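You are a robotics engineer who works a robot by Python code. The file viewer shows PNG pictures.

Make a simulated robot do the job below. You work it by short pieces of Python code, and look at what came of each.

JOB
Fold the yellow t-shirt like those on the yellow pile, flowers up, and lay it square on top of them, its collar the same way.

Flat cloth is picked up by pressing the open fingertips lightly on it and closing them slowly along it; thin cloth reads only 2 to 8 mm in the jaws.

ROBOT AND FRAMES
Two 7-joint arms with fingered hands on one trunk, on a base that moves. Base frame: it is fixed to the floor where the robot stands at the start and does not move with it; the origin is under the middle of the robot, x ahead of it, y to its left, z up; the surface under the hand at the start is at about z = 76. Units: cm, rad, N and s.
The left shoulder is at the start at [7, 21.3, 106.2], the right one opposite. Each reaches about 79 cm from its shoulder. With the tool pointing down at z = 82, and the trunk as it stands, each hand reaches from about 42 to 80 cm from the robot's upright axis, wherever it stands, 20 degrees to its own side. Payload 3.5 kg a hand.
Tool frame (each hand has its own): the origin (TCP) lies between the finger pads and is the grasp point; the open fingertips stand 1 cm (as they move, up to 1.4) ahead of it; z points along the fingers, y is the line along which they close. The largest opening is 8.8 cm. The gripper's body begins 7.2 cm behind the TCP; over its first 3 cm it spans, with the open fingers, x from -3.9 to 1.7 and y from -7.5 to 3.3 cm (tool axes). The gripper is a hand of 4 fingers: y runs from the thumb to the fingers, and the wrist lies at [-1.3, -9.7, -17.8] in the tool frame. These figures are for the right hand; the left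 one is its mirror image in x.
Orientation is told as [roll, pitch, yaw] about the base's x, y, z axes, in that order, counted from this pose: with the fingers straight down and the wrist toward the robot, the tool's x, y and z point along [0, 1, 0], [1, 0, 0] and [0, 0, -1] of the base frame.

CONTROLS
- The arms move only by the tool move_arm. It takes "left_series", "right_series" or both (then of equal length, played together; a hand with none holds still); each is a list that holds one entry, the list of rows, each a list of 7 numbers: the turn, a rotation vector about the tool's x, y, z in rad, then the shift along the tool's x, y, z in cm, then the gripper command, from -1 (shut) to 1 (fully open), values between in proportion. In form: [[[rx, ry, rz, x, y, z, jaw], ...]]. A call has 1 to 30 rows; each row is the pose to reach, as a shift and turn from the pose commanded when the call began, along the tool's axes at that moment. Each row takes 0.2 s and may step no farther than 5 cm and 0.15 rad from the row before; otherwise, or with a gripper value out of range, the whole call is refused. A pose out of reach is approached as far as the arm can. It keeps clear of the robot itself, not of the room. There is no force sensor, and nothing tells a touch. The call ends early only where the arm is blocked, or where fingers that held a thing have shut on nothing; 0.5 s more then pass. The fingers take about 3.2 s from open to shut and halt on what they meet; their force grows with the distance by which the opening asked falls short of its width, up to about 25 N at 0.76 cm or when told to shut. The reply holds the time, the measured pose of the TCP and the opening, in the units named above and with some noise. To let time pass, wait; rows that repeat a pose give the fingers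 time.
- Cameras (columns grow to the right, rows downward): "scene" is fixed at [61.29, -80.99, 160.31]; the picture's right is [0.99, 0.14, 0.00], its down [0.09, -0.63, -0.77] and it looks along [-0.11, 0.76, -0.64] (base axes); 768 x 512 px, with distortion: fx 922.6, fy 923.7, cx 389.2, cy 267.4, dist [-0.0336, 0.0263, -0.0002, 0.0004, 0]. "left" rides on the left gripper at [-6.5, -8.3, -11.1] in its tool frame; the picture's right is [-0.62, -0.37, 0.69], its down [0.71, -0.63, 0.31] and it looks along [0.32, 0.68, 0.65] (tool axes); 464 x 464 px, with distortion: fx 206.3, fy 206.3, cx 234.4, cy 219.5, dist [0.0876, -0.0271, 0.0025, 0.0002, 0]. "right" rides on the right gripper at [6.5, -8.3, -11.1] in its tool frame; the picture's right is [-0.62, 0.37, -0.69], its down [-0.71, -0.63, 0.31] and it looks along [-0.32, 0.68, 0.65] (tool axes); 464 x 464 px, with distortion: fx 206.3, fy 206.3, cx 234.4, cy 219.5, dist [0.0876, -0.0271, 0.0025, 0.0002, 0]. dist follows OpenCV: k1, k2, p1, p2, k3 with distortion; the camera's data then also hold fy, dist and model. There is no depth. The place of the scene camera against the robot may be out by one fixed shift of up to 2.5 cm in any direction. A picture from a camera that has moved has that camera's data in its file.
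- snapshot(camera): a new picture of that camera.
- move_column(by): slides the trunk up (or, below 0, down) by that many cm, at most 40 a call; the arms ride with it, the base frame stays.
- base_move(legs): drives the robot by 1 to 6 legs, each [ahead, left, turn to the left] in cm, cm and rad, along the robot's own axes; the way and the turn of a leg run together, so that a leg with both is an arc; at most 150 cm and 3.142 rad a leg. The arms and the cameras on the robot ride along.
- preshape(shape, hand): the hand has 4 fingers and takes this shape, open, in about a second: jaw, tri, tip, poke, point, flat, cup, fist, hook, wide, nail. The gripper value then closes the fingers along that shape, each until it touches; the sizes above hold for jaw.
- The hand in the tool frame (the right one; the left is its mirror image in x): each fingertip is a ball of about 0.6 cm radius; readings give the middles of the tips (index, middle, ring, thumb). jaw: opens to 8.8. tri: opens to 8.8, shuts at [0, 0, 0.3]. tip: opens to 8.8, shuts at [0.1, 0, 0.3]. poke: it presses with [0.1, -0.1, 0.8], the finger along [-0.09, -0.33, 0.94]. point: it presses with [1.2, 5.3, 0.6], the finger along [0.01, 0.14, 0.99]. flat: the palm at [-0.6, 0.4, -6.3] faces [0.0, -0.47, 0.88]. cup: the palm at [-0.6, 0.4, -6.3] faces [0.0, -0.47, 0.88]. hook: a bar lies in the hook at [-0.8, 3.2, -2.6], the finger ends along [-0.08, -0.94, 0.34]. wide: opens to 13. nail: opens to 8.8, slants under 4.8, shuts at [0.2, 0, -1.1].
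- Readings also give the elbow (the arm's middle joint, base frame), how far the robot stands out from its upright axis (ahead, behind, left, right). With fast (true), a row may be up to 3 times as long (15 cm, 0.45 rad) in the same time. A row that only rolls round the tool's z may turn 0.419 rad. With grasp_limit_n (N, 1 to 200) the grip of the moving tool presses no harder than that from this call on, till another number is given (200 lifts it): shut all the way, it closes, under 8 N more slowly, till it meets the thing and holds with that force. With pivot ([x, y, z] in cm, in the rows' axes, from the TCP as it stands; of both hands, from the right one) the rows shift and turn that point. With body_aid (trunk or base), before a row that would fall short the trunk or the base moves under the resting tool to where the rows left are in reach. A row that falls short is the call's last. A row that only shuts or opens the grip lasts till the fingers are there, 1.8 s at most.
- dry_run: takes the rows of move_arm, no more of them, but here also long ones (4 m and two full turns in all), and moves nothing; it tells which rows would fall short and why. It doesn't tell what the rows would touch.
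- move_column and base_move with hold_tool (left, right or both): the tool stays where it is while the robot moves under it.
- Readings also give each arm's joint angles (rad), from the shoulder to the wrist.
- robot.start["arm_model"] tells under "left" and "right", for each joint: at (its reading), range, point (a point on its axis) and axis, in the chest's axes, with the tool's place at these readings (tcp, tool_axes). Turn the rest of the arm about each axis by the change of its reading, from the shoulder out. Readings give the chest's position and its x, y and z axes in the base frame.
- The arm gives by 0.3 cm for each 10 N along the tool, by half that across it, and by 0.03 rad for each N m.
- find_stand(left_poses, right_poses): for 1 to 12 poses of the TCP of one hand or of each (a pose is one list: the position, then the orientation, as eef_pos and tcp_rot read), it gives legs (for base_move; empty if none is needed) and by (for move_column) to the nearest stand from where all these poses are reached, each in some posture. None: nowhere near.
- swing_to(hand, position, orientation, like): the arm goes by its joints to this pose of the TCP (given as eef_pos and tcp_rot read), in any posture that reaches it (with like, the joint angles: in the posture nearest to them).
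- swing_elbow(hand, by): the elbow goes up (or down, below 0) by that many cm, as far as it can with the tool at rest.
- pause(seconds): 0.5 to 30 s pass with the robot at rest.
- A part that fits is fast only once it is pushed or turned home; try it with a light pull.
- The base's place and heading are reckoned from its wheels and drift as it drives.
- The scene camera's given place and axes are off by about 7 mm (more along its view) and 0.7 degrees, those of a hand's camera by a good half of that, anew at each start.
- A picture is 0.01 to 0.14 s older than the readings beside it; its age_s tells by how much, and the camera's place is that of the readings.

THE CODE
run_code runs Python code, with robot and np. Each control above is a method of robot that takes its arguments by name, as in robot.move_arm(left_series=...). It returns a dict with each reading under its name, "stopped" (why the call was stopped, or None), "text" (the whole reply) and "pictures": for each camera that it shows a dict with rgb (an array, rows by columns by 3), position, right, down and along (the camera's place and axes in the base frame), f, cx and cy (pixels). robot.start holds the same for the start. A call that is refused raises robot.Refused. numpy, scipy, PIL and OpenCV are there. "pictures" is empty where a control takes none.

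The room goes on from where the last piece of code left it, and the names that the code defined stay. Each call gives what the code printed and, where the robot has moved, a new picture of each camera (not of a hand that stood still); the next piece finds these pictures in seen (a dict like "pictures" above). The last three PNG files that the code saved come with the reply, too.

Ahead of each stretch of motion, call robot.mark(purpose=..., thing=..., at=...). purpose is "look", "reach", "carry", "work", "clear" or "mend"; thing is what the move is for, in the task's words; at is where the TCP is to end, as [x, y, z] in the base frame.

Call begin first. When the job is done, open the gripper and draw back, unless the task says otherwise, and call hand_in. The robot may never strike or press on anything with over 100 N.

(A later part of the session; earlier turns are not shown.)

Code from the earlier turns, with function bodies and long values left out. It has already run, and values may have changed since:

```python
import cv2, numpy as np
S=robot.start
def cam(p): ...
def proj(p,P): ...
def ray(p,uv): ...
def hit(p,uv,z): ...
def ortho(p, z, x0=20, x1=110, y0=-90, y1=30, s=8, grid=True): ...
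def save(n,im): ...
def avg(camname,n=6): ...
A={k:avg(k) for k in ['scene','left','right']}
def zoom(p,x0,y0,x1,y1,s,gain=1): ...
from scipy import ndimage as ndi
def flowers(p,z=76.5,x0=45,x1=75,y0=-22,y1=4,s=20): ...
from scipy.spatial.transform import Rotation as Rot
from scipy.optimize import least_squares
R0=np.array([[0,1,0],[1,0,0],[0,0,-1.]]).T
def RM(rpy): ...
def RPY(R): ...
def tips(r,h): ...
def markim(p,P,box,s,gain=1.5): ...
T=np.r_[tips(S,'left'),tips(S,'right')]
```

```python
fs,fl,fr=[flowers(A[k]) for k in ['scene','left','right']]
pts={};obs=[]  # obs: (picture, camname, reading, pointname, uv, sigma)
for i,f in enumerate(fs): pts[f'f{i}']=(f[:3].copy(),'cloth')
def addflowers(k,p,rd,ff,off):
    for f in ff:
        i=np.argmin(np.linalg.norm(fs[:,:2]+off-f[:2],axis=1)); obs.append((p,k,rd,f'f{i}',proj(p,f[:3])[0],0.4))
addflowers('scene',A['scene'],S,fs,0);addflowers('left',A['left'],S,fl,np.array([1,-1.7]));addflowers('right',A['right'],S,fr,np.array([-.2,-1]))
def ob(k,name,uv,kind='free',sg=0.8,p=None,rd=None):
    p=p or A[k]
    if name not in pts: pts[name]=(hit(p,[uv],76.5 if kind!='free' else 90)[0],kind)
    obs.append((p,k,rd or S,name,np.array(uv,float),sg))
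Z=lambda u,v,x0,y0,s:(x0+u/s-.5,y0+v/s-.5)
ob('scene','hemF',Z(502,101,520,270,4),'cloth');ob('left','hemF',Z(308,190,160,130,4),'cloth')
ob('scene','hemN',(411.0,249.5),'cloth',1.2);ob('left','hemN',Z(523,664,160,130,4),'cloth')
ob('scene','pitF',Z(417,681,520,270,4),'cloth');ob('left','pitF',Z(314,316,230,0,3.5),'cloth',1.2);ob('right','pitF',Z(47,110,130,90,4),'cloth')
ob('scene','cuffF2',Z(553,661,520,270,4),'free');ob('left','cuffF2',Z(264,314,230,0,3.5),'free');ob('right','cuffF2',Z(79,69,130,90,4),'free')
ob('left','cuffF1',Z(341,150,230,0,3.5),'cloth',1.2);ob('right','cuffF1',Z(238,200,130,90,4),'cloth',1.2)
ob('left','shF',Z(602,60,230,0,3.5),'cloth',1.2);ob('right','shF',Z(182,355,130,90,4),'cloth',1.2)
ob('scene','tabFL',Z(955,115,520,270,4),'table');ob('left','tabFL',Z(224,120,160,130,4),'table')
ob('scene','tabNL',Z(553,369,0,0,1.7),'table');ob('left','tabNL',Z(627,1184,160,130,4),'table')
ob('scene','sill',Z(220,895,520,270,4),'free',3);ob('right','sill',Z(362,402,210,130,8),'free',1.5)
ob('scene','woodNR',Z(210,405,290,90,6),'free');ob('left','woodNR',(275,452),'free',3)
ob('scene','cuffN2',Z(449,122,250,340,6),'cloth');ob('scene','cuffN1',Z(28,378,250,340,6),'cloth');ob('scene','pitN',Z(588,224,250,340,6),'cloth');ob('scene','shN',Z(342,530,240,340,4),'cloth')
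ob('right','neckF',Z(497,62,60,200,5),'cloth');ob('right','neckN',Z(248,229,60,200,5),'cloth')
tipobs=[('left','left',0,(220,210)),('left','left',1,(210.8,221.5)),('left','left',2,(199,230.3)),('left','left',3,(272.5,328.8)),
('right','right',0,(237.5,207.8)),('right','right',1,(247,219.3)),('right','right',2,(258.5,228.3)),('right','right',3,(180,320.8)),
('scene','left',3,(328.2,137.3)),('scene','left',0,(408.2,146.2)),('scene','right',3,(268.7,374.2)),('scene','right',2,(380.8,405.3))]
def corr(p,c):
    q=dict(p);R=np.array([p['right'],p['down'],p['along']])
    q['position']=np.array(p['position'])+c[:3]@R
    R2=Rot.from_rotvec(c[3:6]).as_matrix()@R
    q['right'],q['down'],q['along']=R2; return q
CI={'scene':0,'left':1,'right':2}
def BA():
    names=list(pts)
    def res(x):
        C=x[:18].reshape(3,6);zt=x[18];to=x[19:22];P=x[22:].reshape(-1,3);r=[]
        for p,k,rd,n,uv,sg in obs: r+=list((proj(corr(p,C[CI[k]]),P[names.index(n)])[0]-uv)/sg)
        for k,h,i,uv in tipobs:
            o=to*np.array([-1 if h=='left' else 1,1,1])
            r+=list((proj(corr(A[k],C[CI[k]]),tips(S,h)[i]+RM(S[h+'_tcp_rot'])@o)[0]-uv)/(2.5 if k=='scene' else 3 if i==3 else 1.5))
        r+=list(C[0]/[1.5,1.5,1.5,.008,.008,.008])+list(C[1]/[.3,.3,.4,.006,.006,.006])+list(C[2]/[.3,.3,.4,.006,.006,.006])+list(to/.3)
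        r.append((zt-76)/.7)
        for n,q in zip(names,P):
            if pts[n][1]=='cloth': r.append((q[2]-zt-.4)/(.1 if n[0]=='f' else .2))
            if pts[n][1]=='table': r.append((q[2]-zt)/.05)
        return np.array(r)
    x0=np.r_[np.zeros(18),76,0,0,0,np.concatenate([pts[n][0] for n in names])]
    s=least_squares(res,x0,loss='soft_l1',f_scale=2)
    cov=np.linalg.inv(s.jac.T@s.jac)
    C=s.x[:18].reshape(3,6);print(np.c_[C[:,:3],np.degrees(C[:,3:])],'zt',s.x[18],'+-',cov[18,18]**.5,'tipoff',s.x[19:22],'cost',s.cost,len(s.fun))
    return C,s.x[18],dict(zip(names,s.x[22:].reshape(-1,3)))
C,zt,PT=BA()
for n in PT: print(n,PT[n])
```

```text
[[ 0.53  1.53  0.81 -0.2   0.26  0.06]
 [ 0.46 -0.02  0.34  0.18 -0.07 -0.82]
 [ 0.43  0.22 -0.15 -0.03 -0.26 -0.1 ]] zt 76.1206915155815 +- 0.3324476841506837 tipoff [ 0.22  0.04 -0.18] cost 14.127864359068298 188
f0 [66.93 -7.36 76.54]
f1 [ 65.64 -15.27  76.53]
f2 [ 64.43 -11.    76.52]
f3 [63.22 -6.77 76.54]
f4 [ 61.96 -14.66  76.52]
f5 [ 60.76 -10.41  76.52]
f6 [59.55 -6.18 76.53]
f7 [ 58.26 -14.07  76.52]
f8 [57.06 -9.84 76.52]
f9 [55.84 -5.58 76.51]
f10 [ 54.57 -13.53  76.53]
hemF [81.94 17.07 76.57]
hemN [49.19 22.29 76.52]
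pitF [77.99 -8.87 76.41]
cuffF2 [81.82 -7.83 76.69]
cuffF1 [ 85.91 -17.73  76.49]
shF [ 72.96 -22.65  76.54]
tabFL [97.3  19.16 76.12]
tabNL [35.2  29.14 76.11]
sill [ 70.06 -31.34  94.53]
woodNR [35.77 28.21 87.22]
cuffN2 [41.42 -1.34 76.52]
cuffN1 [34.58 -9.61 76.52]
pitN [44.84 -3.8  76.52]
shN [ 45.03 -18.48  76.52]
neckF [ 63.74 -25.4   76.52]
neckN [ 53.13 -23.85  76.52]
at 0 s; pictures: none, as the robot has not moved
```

```python
def cc(p,k): return corr(p,C[CI[k]])
def tri(lst):
    M=np.zeros((3,3));b=np.zeros(3)
    for p,uv in lst:
        c,D=ray(p,[uv]);Q=np.eye(3)-np.outer(D[0],D[0]);M+=Q;b+=Q@c
    X=np.linalg.solve(M,b);return X,[np.round(proj(p,X)[0]-uv,1) for p,uv in lst]
sc,lc,rc=[cc(A[k],k) for k in ['scene','left','right']]
O=np.r_[(PT['neckF']+PT['neckN'])[:2]/2,0]; eu=np.r_[((PT['hemF']+PT['hemN'])/2-O)[:2],0]; L=np.linalg.norm(eu); eu/=L; ev=np.array([eu[1],-eu[0],0]); yaw0=np.arctan2(ev[1],ev[0])
def UV(P): P=np.asarray(P,float); return np.stack([(P-O)@eu,(P-O)@ev,P[...,2]],-1)
def XY(u,v,z): return O+u*eu+v*ev+np.array([0,0,z])
print(O,eu,L,yaw0)
for n in PT:
    if n[0]!='f': print(n,UV(PT[n]))
for z in [80,83,85,87,89]:
    print(z,'scene edge',UV(hit(sc,[(325,157),(767,243)],z))[:,:2].ravel(),'left edge',UV(hit(lc,[(192,148),(262,420)],z))[:,:2].ravel())
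print('sill',UV(hit(rc,[Z(362,402,210,130,8),Z(615,160,210,130,8)],94.5)))
def orthoUV(p,z,u0=-45,u1=58,v0=-32,v1=36,s=9,gain=1.3,step=5):
    W=int((u1-u0)*s);H=int((v1-v0)*s)
    U,V=np.meshgrid(u1-(np.arange(W)+.5)/s,v1-(np.arange(H)+.5)/s)
    u=proj(p,O+U[...,None]*eu+V[...,None]*ev+np.array([0,0,z])).reshape(H,W,2).astype(np.float32)
    im=np.clip(cv2.remap(np.ascontiguousarray(p['rgb']),u[...,0],u[...,1],cv2.INTER_CUBIC)*float(gain),0,255).astype(np.uint8)
    ov=im.copy()
    for v in range(int(np.ceil(v0/step))*step,int(v1)+1,step):
        r=int((v1-v)*s);cv2.line(ov,(0,r),(W,r),(0,255,255),1)
        for q in (im,ov): cv2.putText(q,str(v),(2,r-2),0,.4,(255,0,0),1)
    for x in range(int(np.ceil(u0/step))*step,int(u1)+1,step):
        c=int((u1-x)*s);cv2.line(ov,(c,0),(c,H),(0,255,255),1)
        for q in (im,ov): cv2.putText(q,str(x),(c+2,12),0,.4,(255,0,0),1)
    return cv2.addWeighted(im,.78,ov,.22,0)
save('z1.png',orthoUV(rc,78,-30,5,-25,12,25))
save('z2.png',zoom(A['left'],0,130,340,464,3,1.3))
```

```text
[ 58.43 -24.62   0.  ] [0.16 0.99 0.  ] 44.87523524047653 -0.15948529064403372
hemF [44.9  16.58 76.57]
hemN [ 44.85 -16.58  76.52]
pitF [18.66 16.81 76.41]
cuffF2 [20.29 20.42 76.69]
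cuffF1 [11.17 26.03 76.49]
shF [ 4.26 14.03 76.54]
tabFL [49.4  31.42 76.12]
tabNL [ 49.39 -31.48  76.11]
sill [-4.78 12.55 94.53]
woodNR [ 48.56 -30.77  87.22]
cuffN2 [ 20.29 -20.49  76.52]
cuffN1 [ 11.03 -25.93  76.52]
pitN [ 18.4  -16.73  76.52]
shN [  3.94 -14.21  76.52]
neckF [ 0.08  5.36 76.52]
neckN [-0.08 -5.36 76.52]
80 scene edge [ 59.2  -35.    57.1   31.61] left edge [ 54.28  41.53  54.86 -29.28]
83 scene edge [ 54.83 -33.2   52.81  30.88] left edge [ 51.67  34.76  52.19 -29.03]
85 scene edge [ 51.91 -31.99  49.94  30.39] left edge [ 49.93  30.24  50.41 -28.86]
87 scene edge [ 49.   -30.78  47.08  29.9 ] left edge [ 48.19  25.73  48.63 -28.69]
89 scene edge [ 46.08 -29.58  44.22  29.41] left edge [ 46.45  21.21  46.85 -28.52]
sill [[-4.78 12.61 94.5 ]
 [-4.75 32.01 94.5 ]]
at 0 s; pictures: z1.png, z2.png
```

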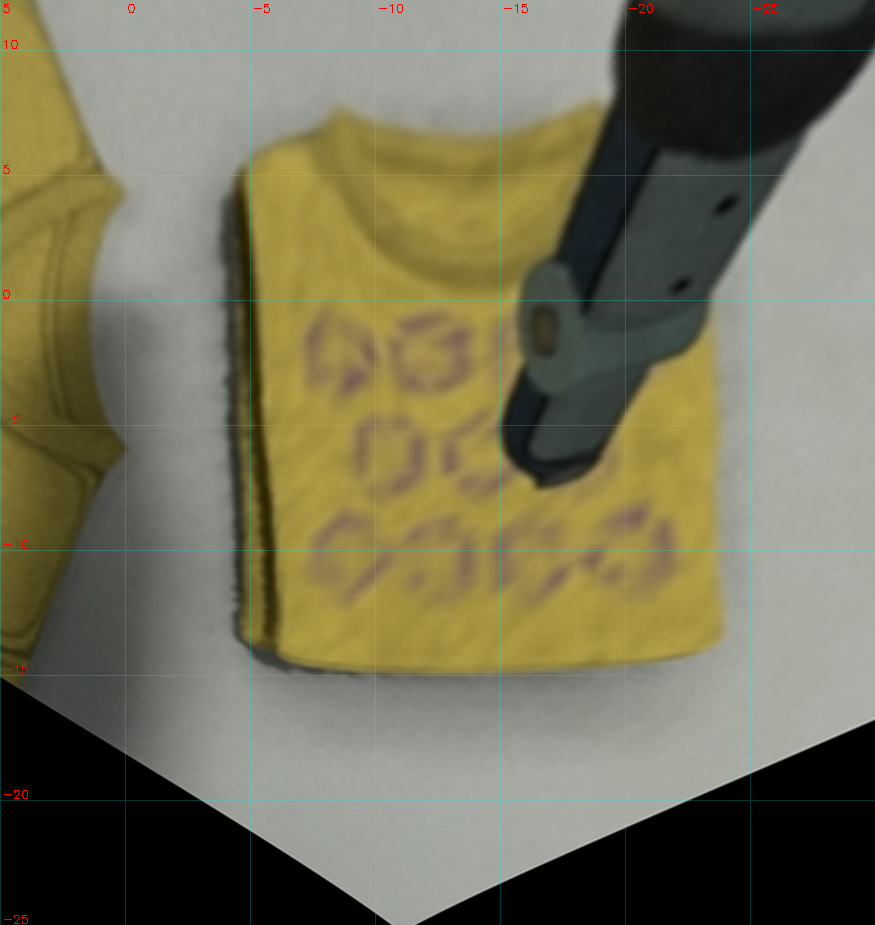

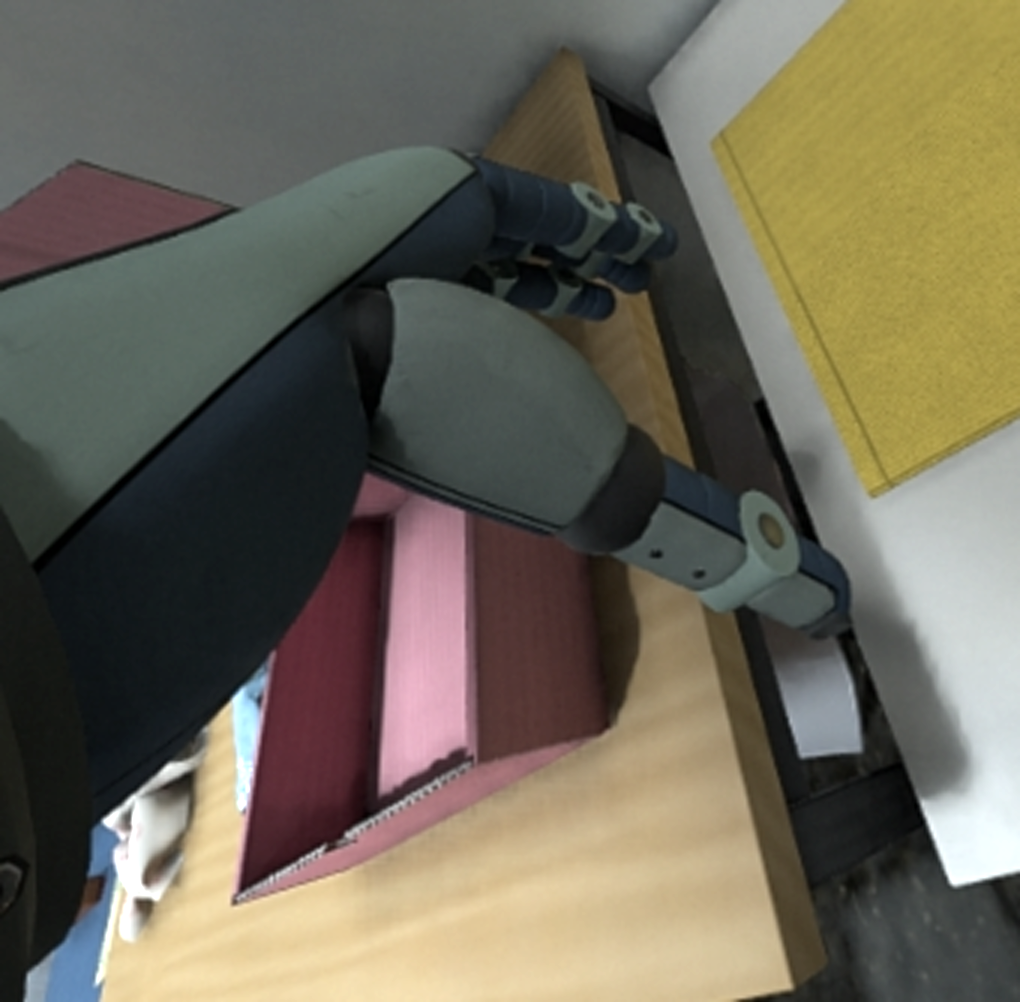

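```python
obs[:]=[o for o in obs if o[3]!='woodNR']; pts.pop('woodNR')
ob('scene','woodNR',Z(210,405,290,90,6),'free');ob('left','woodNR',Z(793,990,0,130,3),'free',1.5)
C,zt,PT=BA(); print(UV(PT['woodNR']),UV(PT['hemF']),UV(PT['neckF']))
from scipy.interpolate import PchipInterpolator, CubicSpline
H=['left','right']
def meas(n=8):
    rs=[robot.snapshot(camera='scene') for i in range(n)]
    out={}
    for h in H:
        for k in ['_eef_pos','_tcp_rot','_fingertips','_gripper_width','_joint angles']:
            if h+k in rs[0]: out[h+k]=np.mean([r[h+k] for r in rs],0)
    return out,rs
m,rs=meas(); print(rs[0].keys()); print(m); print(np.std([r['left_eef_pos'] for r in rs],0) if 'left_eef_pos' in rs[0] else None)
```

```text
[[ 0.51  1.54  0.77 -0.21  0.23  0.03]
 [ 0.48 -0.02  0.33  0.17 -0.02 -0.79]
 [ 0.42  0.21 -0.15 -0.04 -0.28 -0.13]] zt 76.1377823286868 +- 0.3320199241371899 tipoff [ 0.22  0.04 -0.18] cost 11.802042528323923 188
[ 50.75 -31.54  85.83] [44.92 16.63 76.58] [ 0.08  5.37 76.54]
dict_keys(['stopped', 'text', 'taken', 'pictures'])
{}
None
at 0 s; pictures: none, as the robot has not moved
```

```python
cmd={h:(np.array(S[h+'_eef_pos'],float),RM(S[h+'_tcp_rot']),8.8) for h in H}
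last=S; log=[]
def jaw(w): return float(np.clip(w/4.4-1,-1,1))
def ori(yaw=0,pitch=0,roll=0):
    # degrees; yaw against the table's axes; pitch>0: fingers point ahead; roll>0: fingers point to the left
    return Rot.from_euler('z',yaw0+np.radians(yaw)).as_matrix()@Rot.from_euler('y',-np.radians(pitch)).as_matrix()@Rot.from_euler('x',np.radians(roll)).as_matrix()@R0
def torows(h,poses):
    p0,Rc,_=cmd[h]
    return [[*map(float,Rot.from_matrix(Rc.T@R).as_rotvec()),*map(float,Rc.T@(p-p0)),jaw(w)] for p,R,w in poses]
def path(h,wps,ns,ease=True,start=None):
    # wps: waypoints (pos,R,width); ns: rows for each stretch; smooth through all of them
    st=start or cmd[h]; al=[st]+list(wps); t=np.r_[0,np.cumsum(ns)]
    Y=np.array([np.r_[p,Rot.from_matrix(st[1].T@R).as_rotvec(),w] for p,R,w in al])
    if ease: f=PchipInterpolator(np.r_[-1,t,t[-1]+1],np.r_[Y[:1],Y,Y[-1:]]);Q=f(np.arange(1,t[-1]+1))
    else: Q=np.array([np.interp(np.arange(1,t[-1]+1),t,Y[:,i]) for i in range(7)]).T
    return [(q[:3],st[1]@Rot.from_rotvec(q[3:6]).as_matrix(),q[6]) for q in Q]
def show(r):
    for h in H:
        p=np.array(r[h+'_eef_pos']);R=RM(r[h+'_tcp_rot'])
        print(h,'uvz',UV(p),'err',p-cmd[h][0],'rot err',np.round(Rot.from_matrix(R@cmd[h][1].T).as_rotvec()*1000),'w',r[h+'_gripper_width'],'tips',np.array(r[h+'_fingertips']).tolist())
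        print('   q',r[h+'_joint angles'],'elbow',r[h+'_elbow'])
    print('t',r['t'],'stopped',r['stopped'],'chest',r['chest position'],'base',r['robot x, y, heading'])
def run(left=None,right=None,quiet=False,**kw):
    global last
    a={}
    if left: a['left_series']=[torows('left',left)]
    if right: a['right_series']=[torows('right',right)]
    r=robot.move_arm(**a,**kw)
    if left: cmd['left']=left[-1]
    if right: cmd['right']=right[-1]
    last=r; log.append(r)
    if not quiet or r['stopped']: show(r)
    if r['stopped'] or 'short' in r['text']: print(r['text'])
    return r
def dry(left=None,right=None):
    a={}
    if left: a['left_series']=[torows('left',left)]
    if right: a['right_series']=[torows('right',right)]
    r=robot.dry_run(**a); print(r['text']); return r
uL,uR=41.5,5.8
def seq(u): return [(XY(u,9,82),ori(),6),(XY(u,9,77.3),ori(),6),(XY(u,5,90),ori(),6),(XY(u,12,108),ori(0,20),6),(XY(u,20,114),ori(0,35),6),(XY(u,0,95),ori(0,25),6),(XY(u,-16,79),ori(0,15),6)]
r=dry(seq(uL),seq(uR)); print({k:v for k,v in r.items() if k not in('text','pictures')})
```

```text
left hand would fall short: row 5 (row 5: the arm is stretched; short by 5.7 cm and 0.14 rad; another posture of the arm reaches the last pose; with body_aid the robot looks for a place from which the rows are in reach)
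left fingertips at the last pose, as now bent (base frame): [[53.8, 17.6, 80.2], [54.1, 19.0, 80.1], [54.3, 20.4, 80.4], [44.4, 19.6, 77.7]]
right fingertips at the last pose, as now bent (base frame): [[48.3, -16.6, 80.1], [48.2, -18.0, 80.1], [47.9, -19.4, 80.4], [38.7, -15.6, 77.7]]
{'stopped': None, 'left hand would fall short': 'row 5 (row 5: the arm is stretched; short by 5.7 cm and 0.14 rad; another posture of the arm reaches the last pose; with body_aid the robot looks for a place from which the rows are in reach)', 'left fingertips at the last pose, as now bent (base frame)': [[53.8, 17.6, 80.2], [54.1, 19.0, 80.1], [54.3, 20.4, 80.4], [44.4, 19.6, 77.7]], 'right fingertips at the last pose, as now bent (base frame)': [[48.3, -16.6, 80.1], [48.2, -18.0, 80.1], [47.9, -19.4, 80.4], [38.7, -15.6, 77.7]]}
at 0 s; pictures: scene
```

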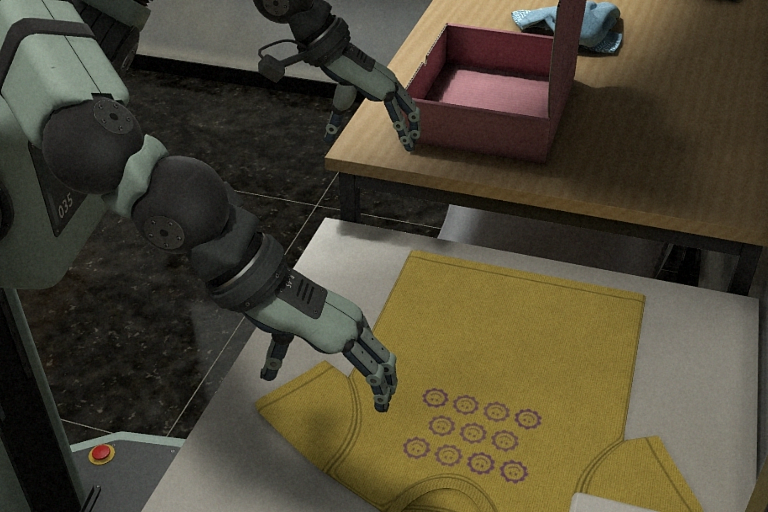

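```python
AM=S['arm_model']
def fk(h,q,full=False):
    a=AM[h];R=np.eye(3);t=np.zeros(3);J=[];Ax=[]
    for i in range(7):
        p=np.array(a['point'][i]);ax=np.array(a['axis'][i]);ax=ax/np.linalg.norm(ax)
        J.append(R@p+t);Ax.append(R@ax)
        Ri=Rot.from_rotvec(ax*(q[i]-a['at'][i])).as_matrix()
        t=R@(p-Ri@p)+t;R=R@Ri
    P=R@np.array(a['tcp'])+t;Rt=R@np.array(a['tool_axes']).T
    return (P,Rt,np.array(J),np.array(Ax)) if full else (P,Rt)
def ik(h,P,R,q0,chest=(0.5,0,105.9),hd=0,it=80):
    Rc=Rot.from_euler('z',hd).as_matrix();P=Rc.T@(P-np.array(chest));R=Rc.T@R
    rg=np.array(AM[h]['range']);lo=rg[:,0]+.04;hi=rg[:,1]-.04;q=np.clip(np.array(q0,float),lo,hi)
    for k in range(it):
        p,Rt,J,Ax=fk(h,q,True)
        e=np.r_[P-p,25*Rot.from_matrix(R@Rt.T).as_rotvec()]
        if np.linalg.norm(e)<.03:break
        Jm=np.r_[np.cross(Ax,p-J).T,25*Ax.T]
        for _ in range(2):
            dq=Jm.T@np.linalg.solve(Jm@Jm.T+4*np.eye(6),e)
            Jm[:,((q<=lo)&(dq<0))|((q>=hi)&(dq>0))]=0
        dq*=min(1,.25/np.abs(dq).max());q=np.clip(q+dq,lo,hi)
    return q,np.linalg.norm(e),J@Rc.T+np.array(chest)
def scan(h,P,yaws,pitch=0,roll=0,**kw):
    out=[]
    for y in yaws:
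        q=AM[h]['at']
        for f in (.34,.67,1): q,e,J=ik(h,P,ori(y*f,pitch,roll),q,**kw)
        out.append(f"{y}:{'ok' if e<.1 else round(e,1)}")
    print(h,np.round(UV(P)),pitch,' '.join(out))
Y=range(-105,136,15)
for u in (3,22,42):
    scan('left',XY(u,-17,78),Y);scan('right',XY(u,-3,78),Y)
for v in (-13,5):
    scan('left',XY(-7,v,81),Y);scan('right',XY(-21,v,81),Y)
for v,z,pt in [(17,113,35),(17,113,50),(17,113,60),(15,112,40),(15,112,30)]:
    scan('left',XY(41.5,v,z),[0],pt)
```

```text
left [  3. -17.  78.] 0 -105:ok -90:ok -75:ok -60:ok -45:ok -30:ok -15:ok 0:1.3 15:4.2 30:6.9 45:9.2 60:11.1 75:12.6 90:13.7 105:14.2 120:14.2 135:13.7
right [ 3. -3. 78.] 0 -105:ok -90:ok -75:ok -60:ok -45:ok -30:ok -15:ok 0:ok 15:ok 30:ok 45:ok 60:ok 75:ok 90:ok 105:ok 120:ok 135:ok
left [ 22. -17.  78.] 0 -105:ok -90:ok -75:ok -60:ok -45:ok -30:ok -15:ok 0:ok 15:ok 30:ok 45:ok 60:0.4 75:1.9 90:3.1 105:4.0 120:4.4 135:4.5
right [22. -3. 78.] 0 -105:8.8 -90:7.4 -75:5.7 -60:3.5 -45:1.1 -30:ok -15:ok 0:ok 15:ok 30:ok 45:ok 60:ok 75:ok 90:ok 105:ok 120:ok 135:1.0
left [ 42. -17.  78.] 0 -105:ok -90:ok -75:ok -60:ok -45:ok -30:ok -15:ok 0:ok 15:ok 30:ok 45:ok 60:ok 75:ok 90:ok 105:ok 120:ok 135:ok
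right [42. -3. 78.] 0 -105:17.0 -90:15.2 -75:13.2 -60:11.3 -45:9.2 -30:7.1 -15:5.2 0:3.4 15:1.9 30:1.1 45:0.9 60:1.6 75:3.1 90:5.1 105:7.8 120:6.7 135:8.6
left [ -7. -13.  81.] 0 -105:5.2 -90:3.5 -75:2.4 -60:2.0 -45:2.4 -30:3.9 -15:5.2 0:6.3 15:7.9 30:9.7 45:11.8 60:17.7 75:19.4 90:20.6 105:21.2 120:21.3 135:21.0
right [-21. -13.  81.] 0 -105:ok -90:ok -75:ok -60:ok -45:ok -30:ok -15:ok 0:ok 15:ok 30:ok 45:ok 60:ok 75:ok 90:ok 105:ok 120:ok 135:ok
left [-7.  5. 81.] 0 -105:14.9 -90:13.4 -75:11.9 -60:10.8 -45:10.2 -30:10.2 -15:10.8 0:12.2 15:13.6 30:15.2 45:17.2 60:19.3 75:21.5 90:23.6 105:25.6 120:27.3 135:28.9
right [-21.   5.  81.] 0 -105:ok -90:ok -75:ok -60:ok -45:ok -30:ok -15:ok 0:ok 15:ok 30:ok 45:ok 60:ok 75:1.5 90:3.5 105:5.1 120:6.4 135:7.2
left [ 42.  17. 113.] 35 0:ok
left [ 42.  17. 113.] 50 0:ok
left [ 42.  17. 113.] 60 0:ok
left [ 42.  15. 112.] 40 0:ok
left [ 42.  15. 112.] 30 0:ok
at 0 s; pictures: none, as the robot has not moved
```

```python
robot.mark(purpose="reach",thing="yellow t-shirt",at=list(map(float,XY(uR,9,77.3))))
pl=path('left',[(XY(39,-4,91),ori(2),7.0)],[7]); pr=path('right',[(XY(0.5,-1,91),ori(2),7.0)],[7])
r1=run(pl,pr); B={k:avg(k,4) for k in ['scene','left','right']}
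pl=path('left',[(XY(uL,9,81),ori(),5.5)],[7]); pr=path('right',[(XY(uR,9,81),ori(),5.5)],[7])
r2=run(pl,pr); B2={k:avg(k,4) for k in ['scene','left','right']}
save('z1.png',zoom(B['right'],0,0,464,464,2.2,1.4))
save('z2.png',orthoUV(cc(B['right'],'right'),79,-30,15,-25,20,20))
save('z3.png',np.hstack([orthoUV(cc(B2['left'],'left'),76.5,20,52,-5,30,15),orthoUV(cc(B2['right'],'right'),76.5,-8,24,-5,30,15)]))
```

```text
left uvz [38.95 -4.13 91.03] err [-0.14 -0.03  0.03] rot err [-5. -1. -0.] w 7.06 tips [[-0.48, 4.09, 0.41], [0.94, 4.1, 0.3], [2.37, 4.24, -0.01], [-0.1, -4.29, 0.33]]
   q [2.222, 0.428, 0.827, 1.606, 0.757, -0.01, -0.499] elbow [30.2, 31.6, 121.39]
right uvz [ 0.42 -1.09 91.06] err [-0.11 -0.07  0.06] rot err [2. 2. 4.] w 7.2 tips [[0.5, 4.08, 0.45], [-0.84, 4.11, 0.35], [-2.27, 4.25, -0.03], [0.01, -4.2, 0.34]]
   q [2.512, -0.194, -0.311, 1.826, -0.283, -0.061, 0.204] elbow [26.39, -16.49, 128.1]
t 2.6 stopped None chest [0.37, 0.04, 106.16] base [-0.03, 0.06, 0.005]
left uvz [41.52  8.88 81.08] err [-0.11  0.04  0.08] rot err [-3.  0.  0.] w 5.54 tips [[-0.54, 3.37, 0.43], [0.88, 3.4, 0.39], [2.35, 3.44, -0.02], [0.0, -3.42, 0.34]]
   q [1.7, 0.059, 0.661, 0.553, 0.489, -0.405, -0.721] elbow [36.62, 21.29, 107.7]
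right uvz [ 5.76  8.89 81.12] err [-0.11 -0.02  0.12] rot err [ 2.  2. -2.] w 5.57 tips [[0.46, 3.27, 0.29], [-0.87, 3.32, 0.22], [-2.3, 3.41, 0.02], [0.0, -3.41, 0.29]]
   q [2.03, -0.176, -0.243, 1.227, -0.117, -0.18, 0.365] elbow [34.38, -16.8, 116.6]
t 5.2 stopped None chest [0.46, 0.03, 106.15] base [-0.03, 0.06, 0.005]
at 5 s; pictures: scene, right, left, z1.png, z2.png, z3.png
```

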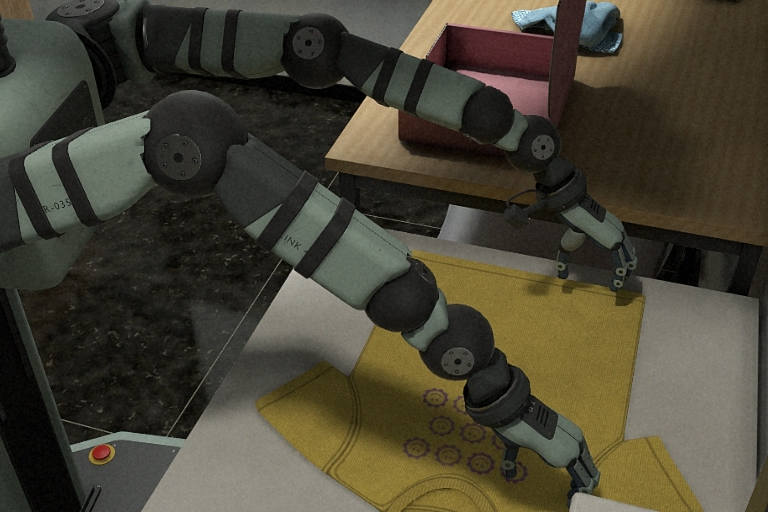

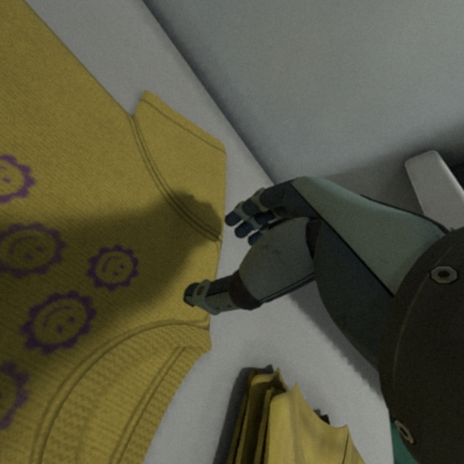

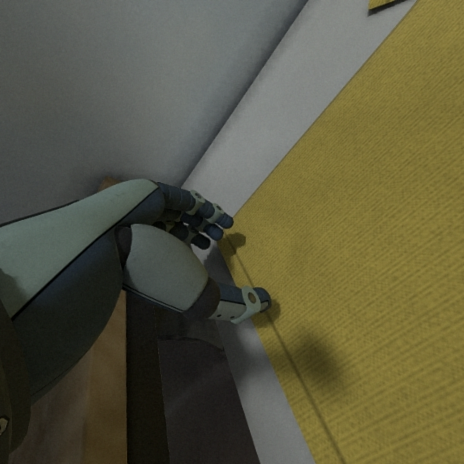

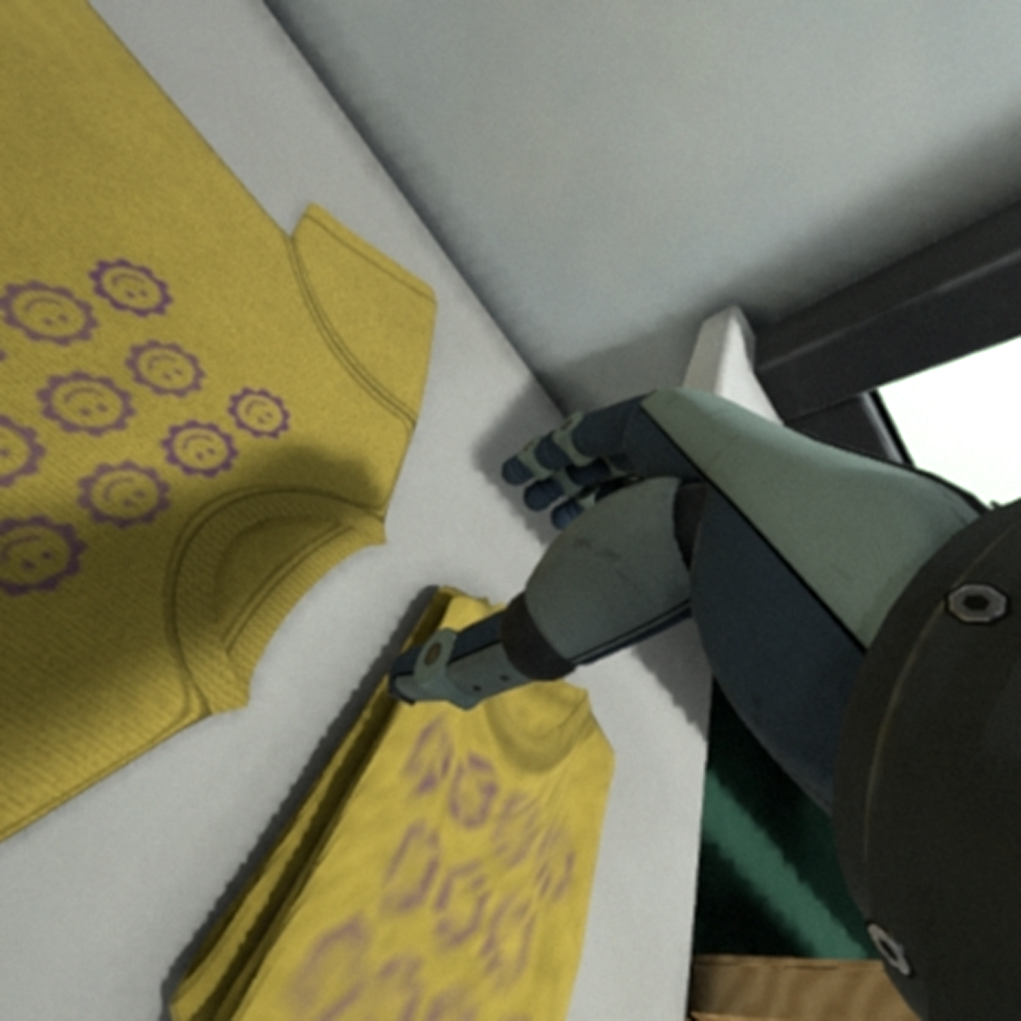

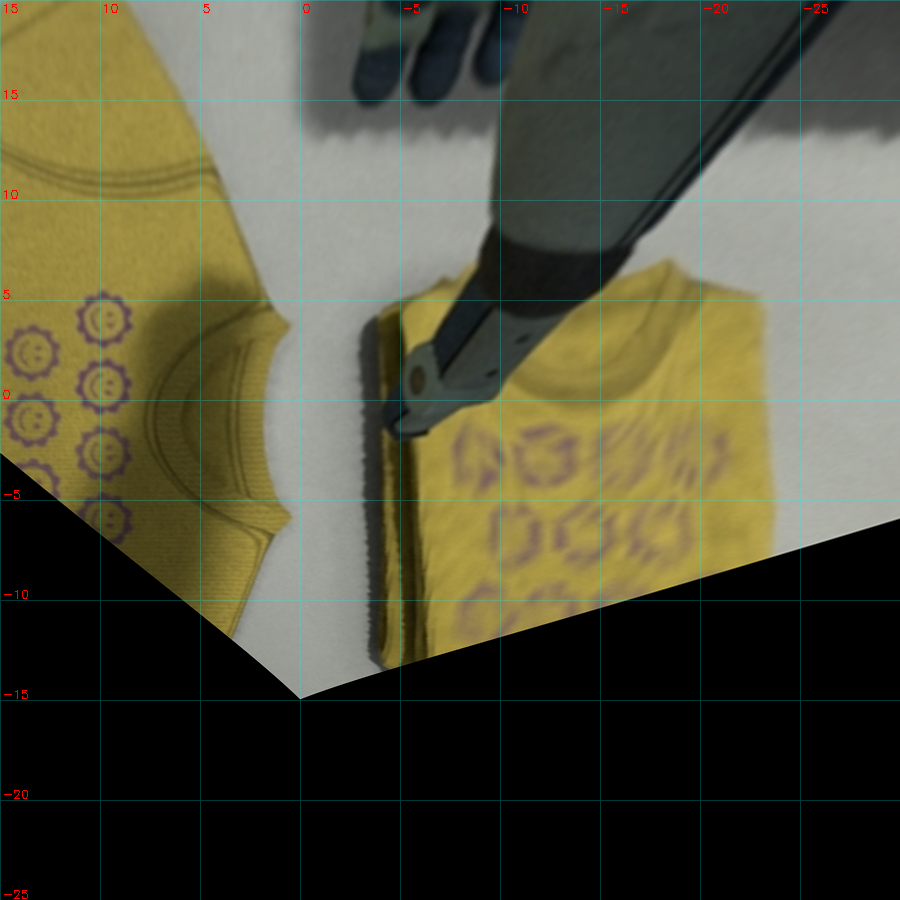

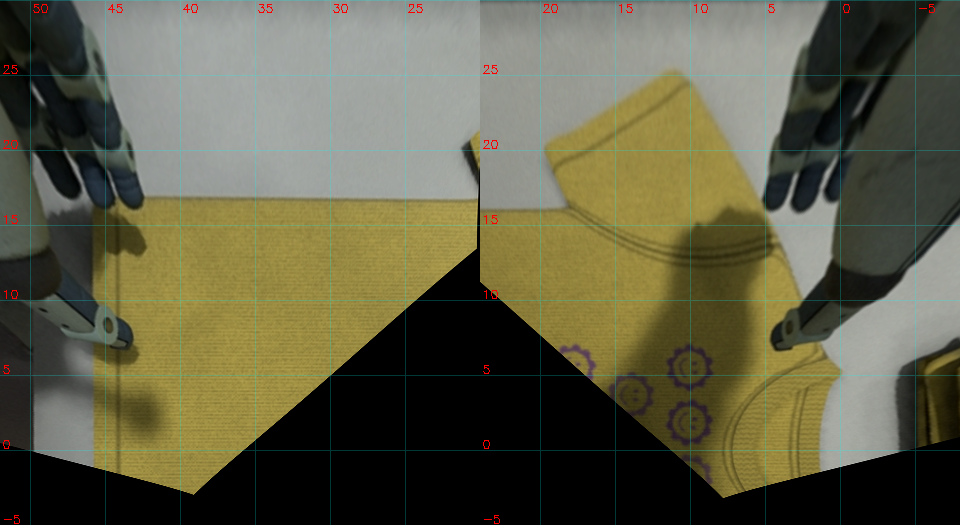

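```python
save('z1.png',zoom(B2['right'],200,350,380,464,6,2))
save('z2.png',np.hstack([zoom(B2['left'],350,0,440,90,6,1.8),zoom(B['left'],290,20,380,110,6,1.8)]))
save('z3.png',zoom(B['left'],0,0,464,464,2.2,1.4))
for rd,BB in ((r1,B),(r2,B2)):
    for k in H:
        p=cc(BB[k],k); ff=flowers(p,76.5)
        for f in ff:
            d=[np.linalg.norm(PT[f'f{i}'][:2]-f[:2]) for i in range(11)];i=int(np.argmin(d))
            print(k,i,f[:2]-PT[f'f{i}'][:2],round(f[3],1))
            if f[3]>6.8 and d[i]<1.5: obs.append((BB[k],k,rd,f'f{i}',proj(p,f[:3])[0],1.0))
```

```text
left 0 [0.13 0.2 ] 8.1
right 0 [-0.22 -0.26] 7.7
right 1 [-0.21 -0.19] 7.9
right 2 [-0.2  -0.23] 7.4
right 3 [-0.18 -0.26] 7.2
right 4 [-0.18 -0.19] 7.6
right 5 [-0.17 -0.23] 7.2
right 7 [-0.14 -0.17] 7.1
right 1 [-0.22 -0.34] 6.9
right 4 [-0.15 -0.35] 6.8
at 5 s; pictures: z1.png, z2.png, z3.png
```

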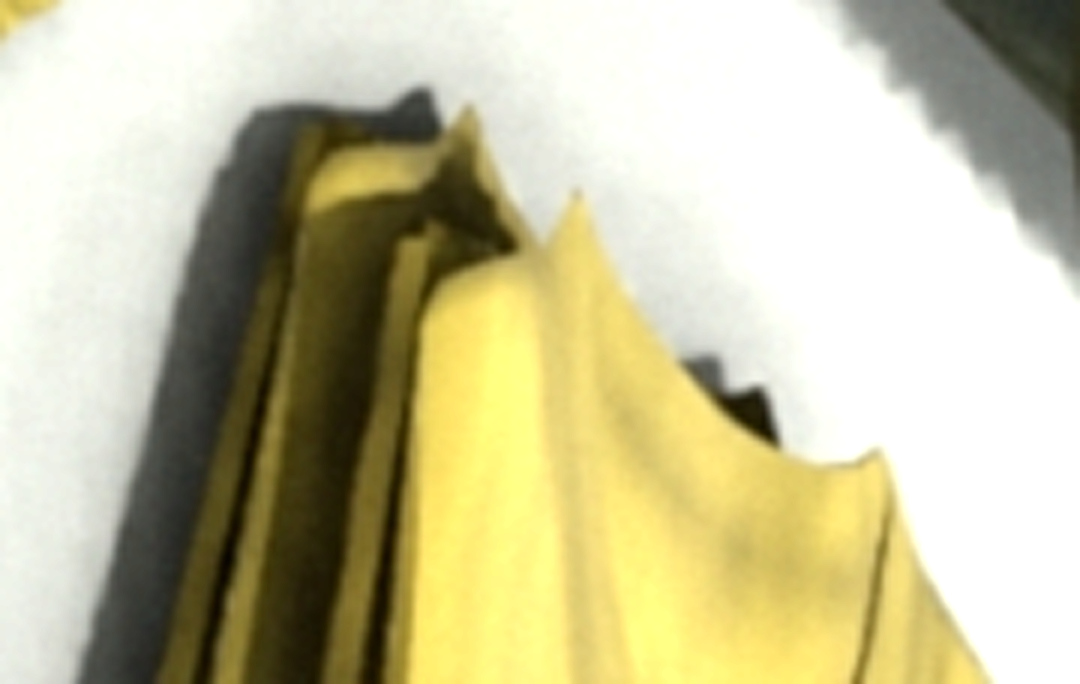

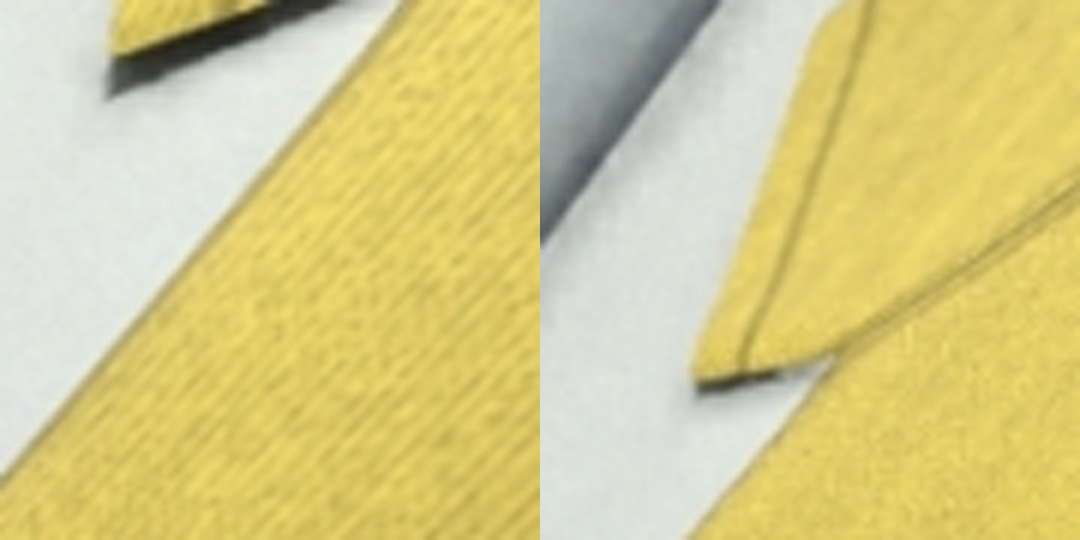

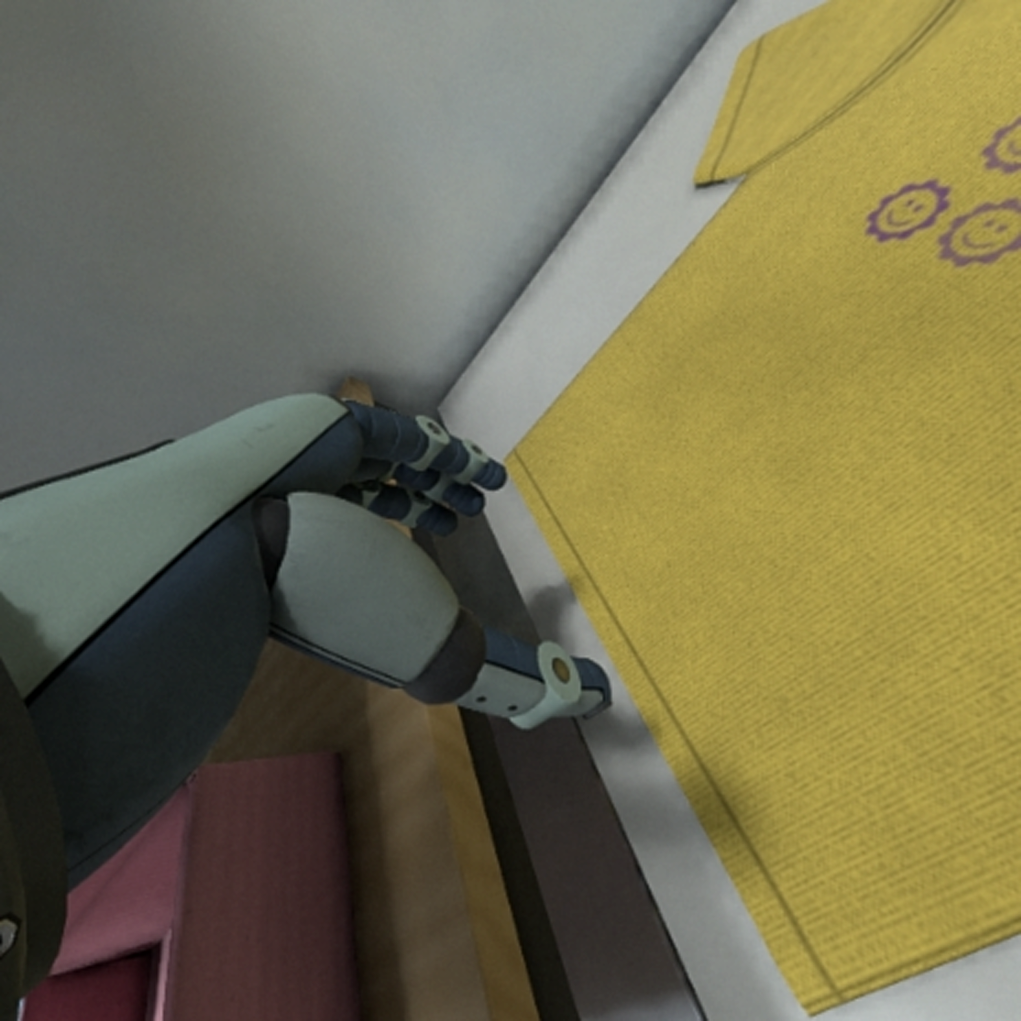

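```python
ob('left','hemF',Z(506,459,0,0,2.2),'cloth',1.5,B['left'],r1);ob('left','hemN',Z(811,1015,0,0,2.2),'cloth',1.5,B['left'],r1)
ob('left','pitF',Z(838-540,353,290,20,6),'cloth',1.5,B['left'],r1);ob('left','cuffF2',Z(693-540,380,290,20,6),'free',1.2,B['left'],r1);ob('left','cuffF2',Z(110,57,350,0,6),'free',2,B2['left'],r2)
ob('left','tabFL',Z(438,407,0,0,2.2),'table',1.5,B['left'],r1)
ob('right','neckF',Z(385,543,0,0,2.2),'cloth',1.2,B['right'],r1);ob('right','neckN',Z(247,707,0,0,2.2),'cloth',1.2,B['right'],r1);ob('right','neckF',(210.5,349),'cloth',2,B2['right'],r2)
ob('right','pitF',Z(292,238,0,0,2.2),'cloth',1.2,B['right'],r1);ob('right','cuffF2',Z(312,203,0,0,2.2),'free',1.2,B['right'],r1);ob('right','pitF',(133.5,115),'cloth',2,B2['right'],r2)
ob('right','pNL',Z(682,188,60,200,5),'free',1.0);ob('right','pNL',Z(578,190,200,350,6),'free',1.0,B2['right'],r2)
ob('right','pNR',Z(820,366,60,200,5),'free',1.5);ob('right','pNR',Z(880,450,200,350,6),'free',1.0,B2['right'],r2);ob('right','pNR',Z(587,688,0,0,2.2),'free',1.0,B['right'],r1)
for n in('pNL','pNR'): pts[n]=(hit(A['right'],[[o[4] for o in obs if o[3]==n][0]],79)[0],'free')
C,zt,PT=BA()
for n in PT:
    if n[0]!='f' or n=='f5': print(n,UV(PT[n]))
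save('z1.png',np.hstack([orthoUV(cc(A['right'],'right'),79.3,-27,0,-18,12,20),orthoUV(cc(B['right'],'right'),79.3,-27,0,-18,12,20)]))
```

```text
[[ 0.55  1.26  0.7  -0.07  0.35 -0.23]
 [ 0.8  -0.19  0.15  0.45  0.22 -1.1 ]
 [ 0.15 -0.11 -0.37  0.5  -0.48  0.23]] zt 76.02194820782418 +- 0.24041313969762249 tipoff [ 0.47 -0.07 -0.15] cost 32.67449033241911 240
f5 [14.35 -0.19 76.43]
hemF [44.78 16.45 76.43]
hemN [ 44.82 -16.81  76.49]
pitF [18.56 16.63 76.2 ]
cuffF2 [20.31 20.33 76.33]
cuffF1 [11.14 25.72 76.35]
shF [ 4.27 13.77 76.4 ]
tabFL [49.17 31.29 76.02]
tabNL [ 49.4  -31.7   76.02]
sill [-4.7  12.41 94.43]
cuffN2 [ 20.35 -20.77  76.42]
cuffN1 [ 11.13 -26.27  76.42]
pitN [ 18.44 -17.    76.42]
shN [  3.98 -14.51  76.42]
neckF [ 0.02  5.02 76.47]
neckN [-0.08 -5.66 76.48]
woodNR [ 50.77 -31.74  85.75]
pNL [-8.21  6.63 79.23]
pNR [-18.21   6.95  79.19]
at 5 s; pictures: z1.png
```

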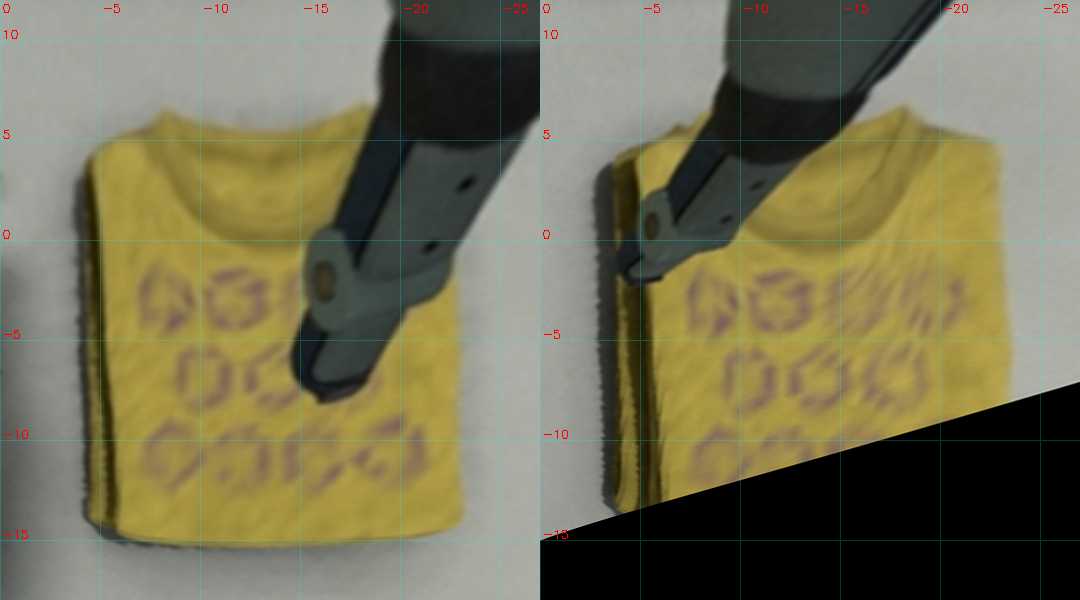

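```python
dry([(XY(uL,9,76.4),ori(),5.5)],[(XY(uR+.2,9,76.4),ori(),5.5)])
r=run(path('left',[(XY(uL+.3,9,77.0),ori(),5.5)],[5]),path('right',[(XY(uR+.2,9,77.0),ori(),5.5)],[5]))
def hz(n='z1.png',box=(150,170,330,350),s=3):
    ims=[zoom(avg(k,3),*box,s,1.8) for k in H]; save(n,np.hstack(ims))
hz()
```

```text
every row is in reach
left fingertips at the last pose, as now bent (base frame): [[77.1, 13.8, 76.1], [77.3, 15.2, 76.2], [77.6, 16.6, 76.5], [70.5, 15.4, 76.3]]
right fingertips at the last pose, as now bent (base frame): [[71.5, -20.1, 76.2], [71.3, -21.5, 76.2], [71.2, -22.9, 76.5], [64.8, -19.6, 76.2]]
left uvz [41.78  9.1  77.47] err [ 0.09 -0.04  0.47] rot err [-3. -7. -1.] w 5.52 tips [[-0.54, 3.37, 0.34], [0.9, 3.3, 0.32], [2.35, 3.44, -0.02], [-0.04, -3.43, 0.27]]
   q [1.576, 0.016, 0.606, 0.401, 0.414, -0.44, -0.7] elbow [36.51, 20.1, 103.99]
right uvz [ 5.91  8.91 77.14] err [-0.1  -0.07  0.14] rot err [ 2. -0. -2.] w 5.57 tips [[0.46, 3.27, 0.29], [-0.87, 3.32, 0.22], [-2.3, 3.41, 0.02], [0.0, -3.41, 0.29]]
   q [1.925, -0.173, -0.237, 1.168, -0.087, -0.136, 0.37] elbow [35.3, -16.9, 113.7]
t 6.6 stopped None chest [0.36, -0.03, 106.19] base [-0.03, 0.06, 0.005]
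at 7 s; pictures: scene, right, left, z1.png
```

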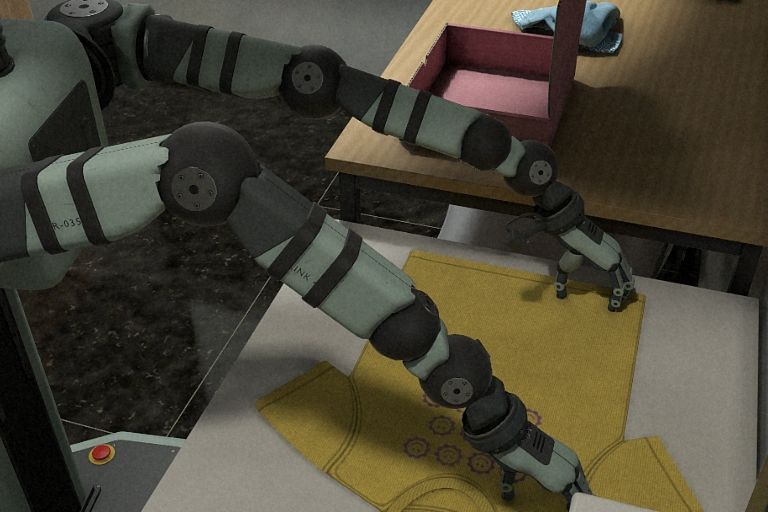

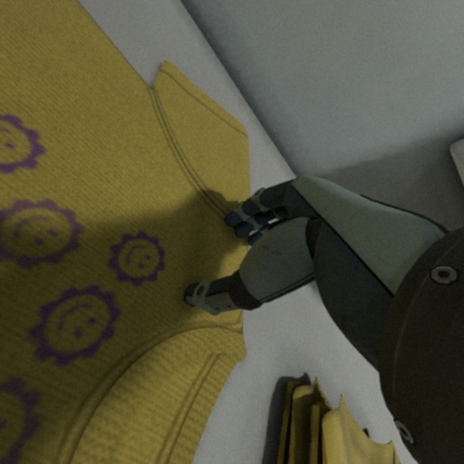

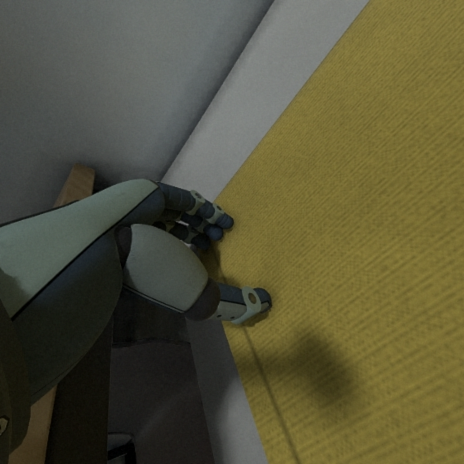

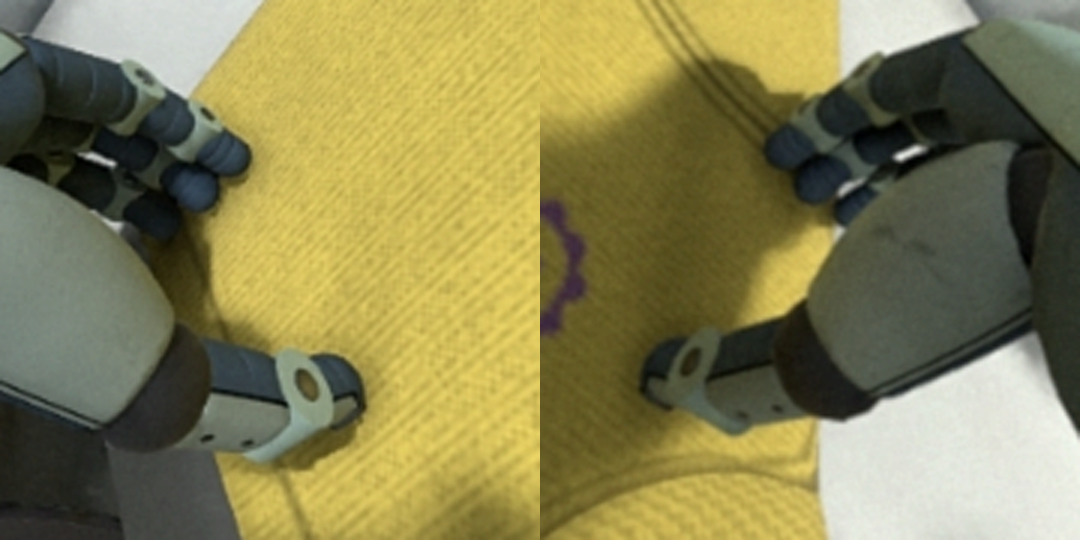

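```python
r=run(path('left',[(XY(uL+.3,9,77.15),ori(),5.5)],[1]),path('right',[(XY(uR+.2,9,76.6),ori(),5.5)],[1]))
hz()
```

```text
left uvz [41.74  9.05 77.5 ] err [ 0.04 -0.07  0.35] rot err [-3. -7.  0.] w 5.4 tips [[-0.56, 3.34, 0.26], [0.93, 3.4, 0.3], [2.35, 3.44, -0.02], [-0.02, -3.39, 0.23]]
   q [1.588, 0.024, 0.618, 0.429, 0.421, -0.422, -0.703] elbow [36.61, 20.29, 104.3]
right uvz [ 6.02  8.9  76.73] err [-0.09  0.04  0.13] rot err [-0.  0. -2.] w 5.3 tips [[0.51, 3.39, 0.31], [-0.87, 3.32, 0.22], [-2.3, 3.41, 0.02], [-0.08, -3.48, 0.1]]
   q [1.916, -0.175, -0.237, 1.164, -0.082, -0.131, 0.374] elbow [35.41, -16.9, 113.41]
t 8.0 stopped None chest [0.38, -0.01, 106.17] base [-0.03, 0.06, 0.005]
at 8 s; pictures: scene, right, z1.png
```

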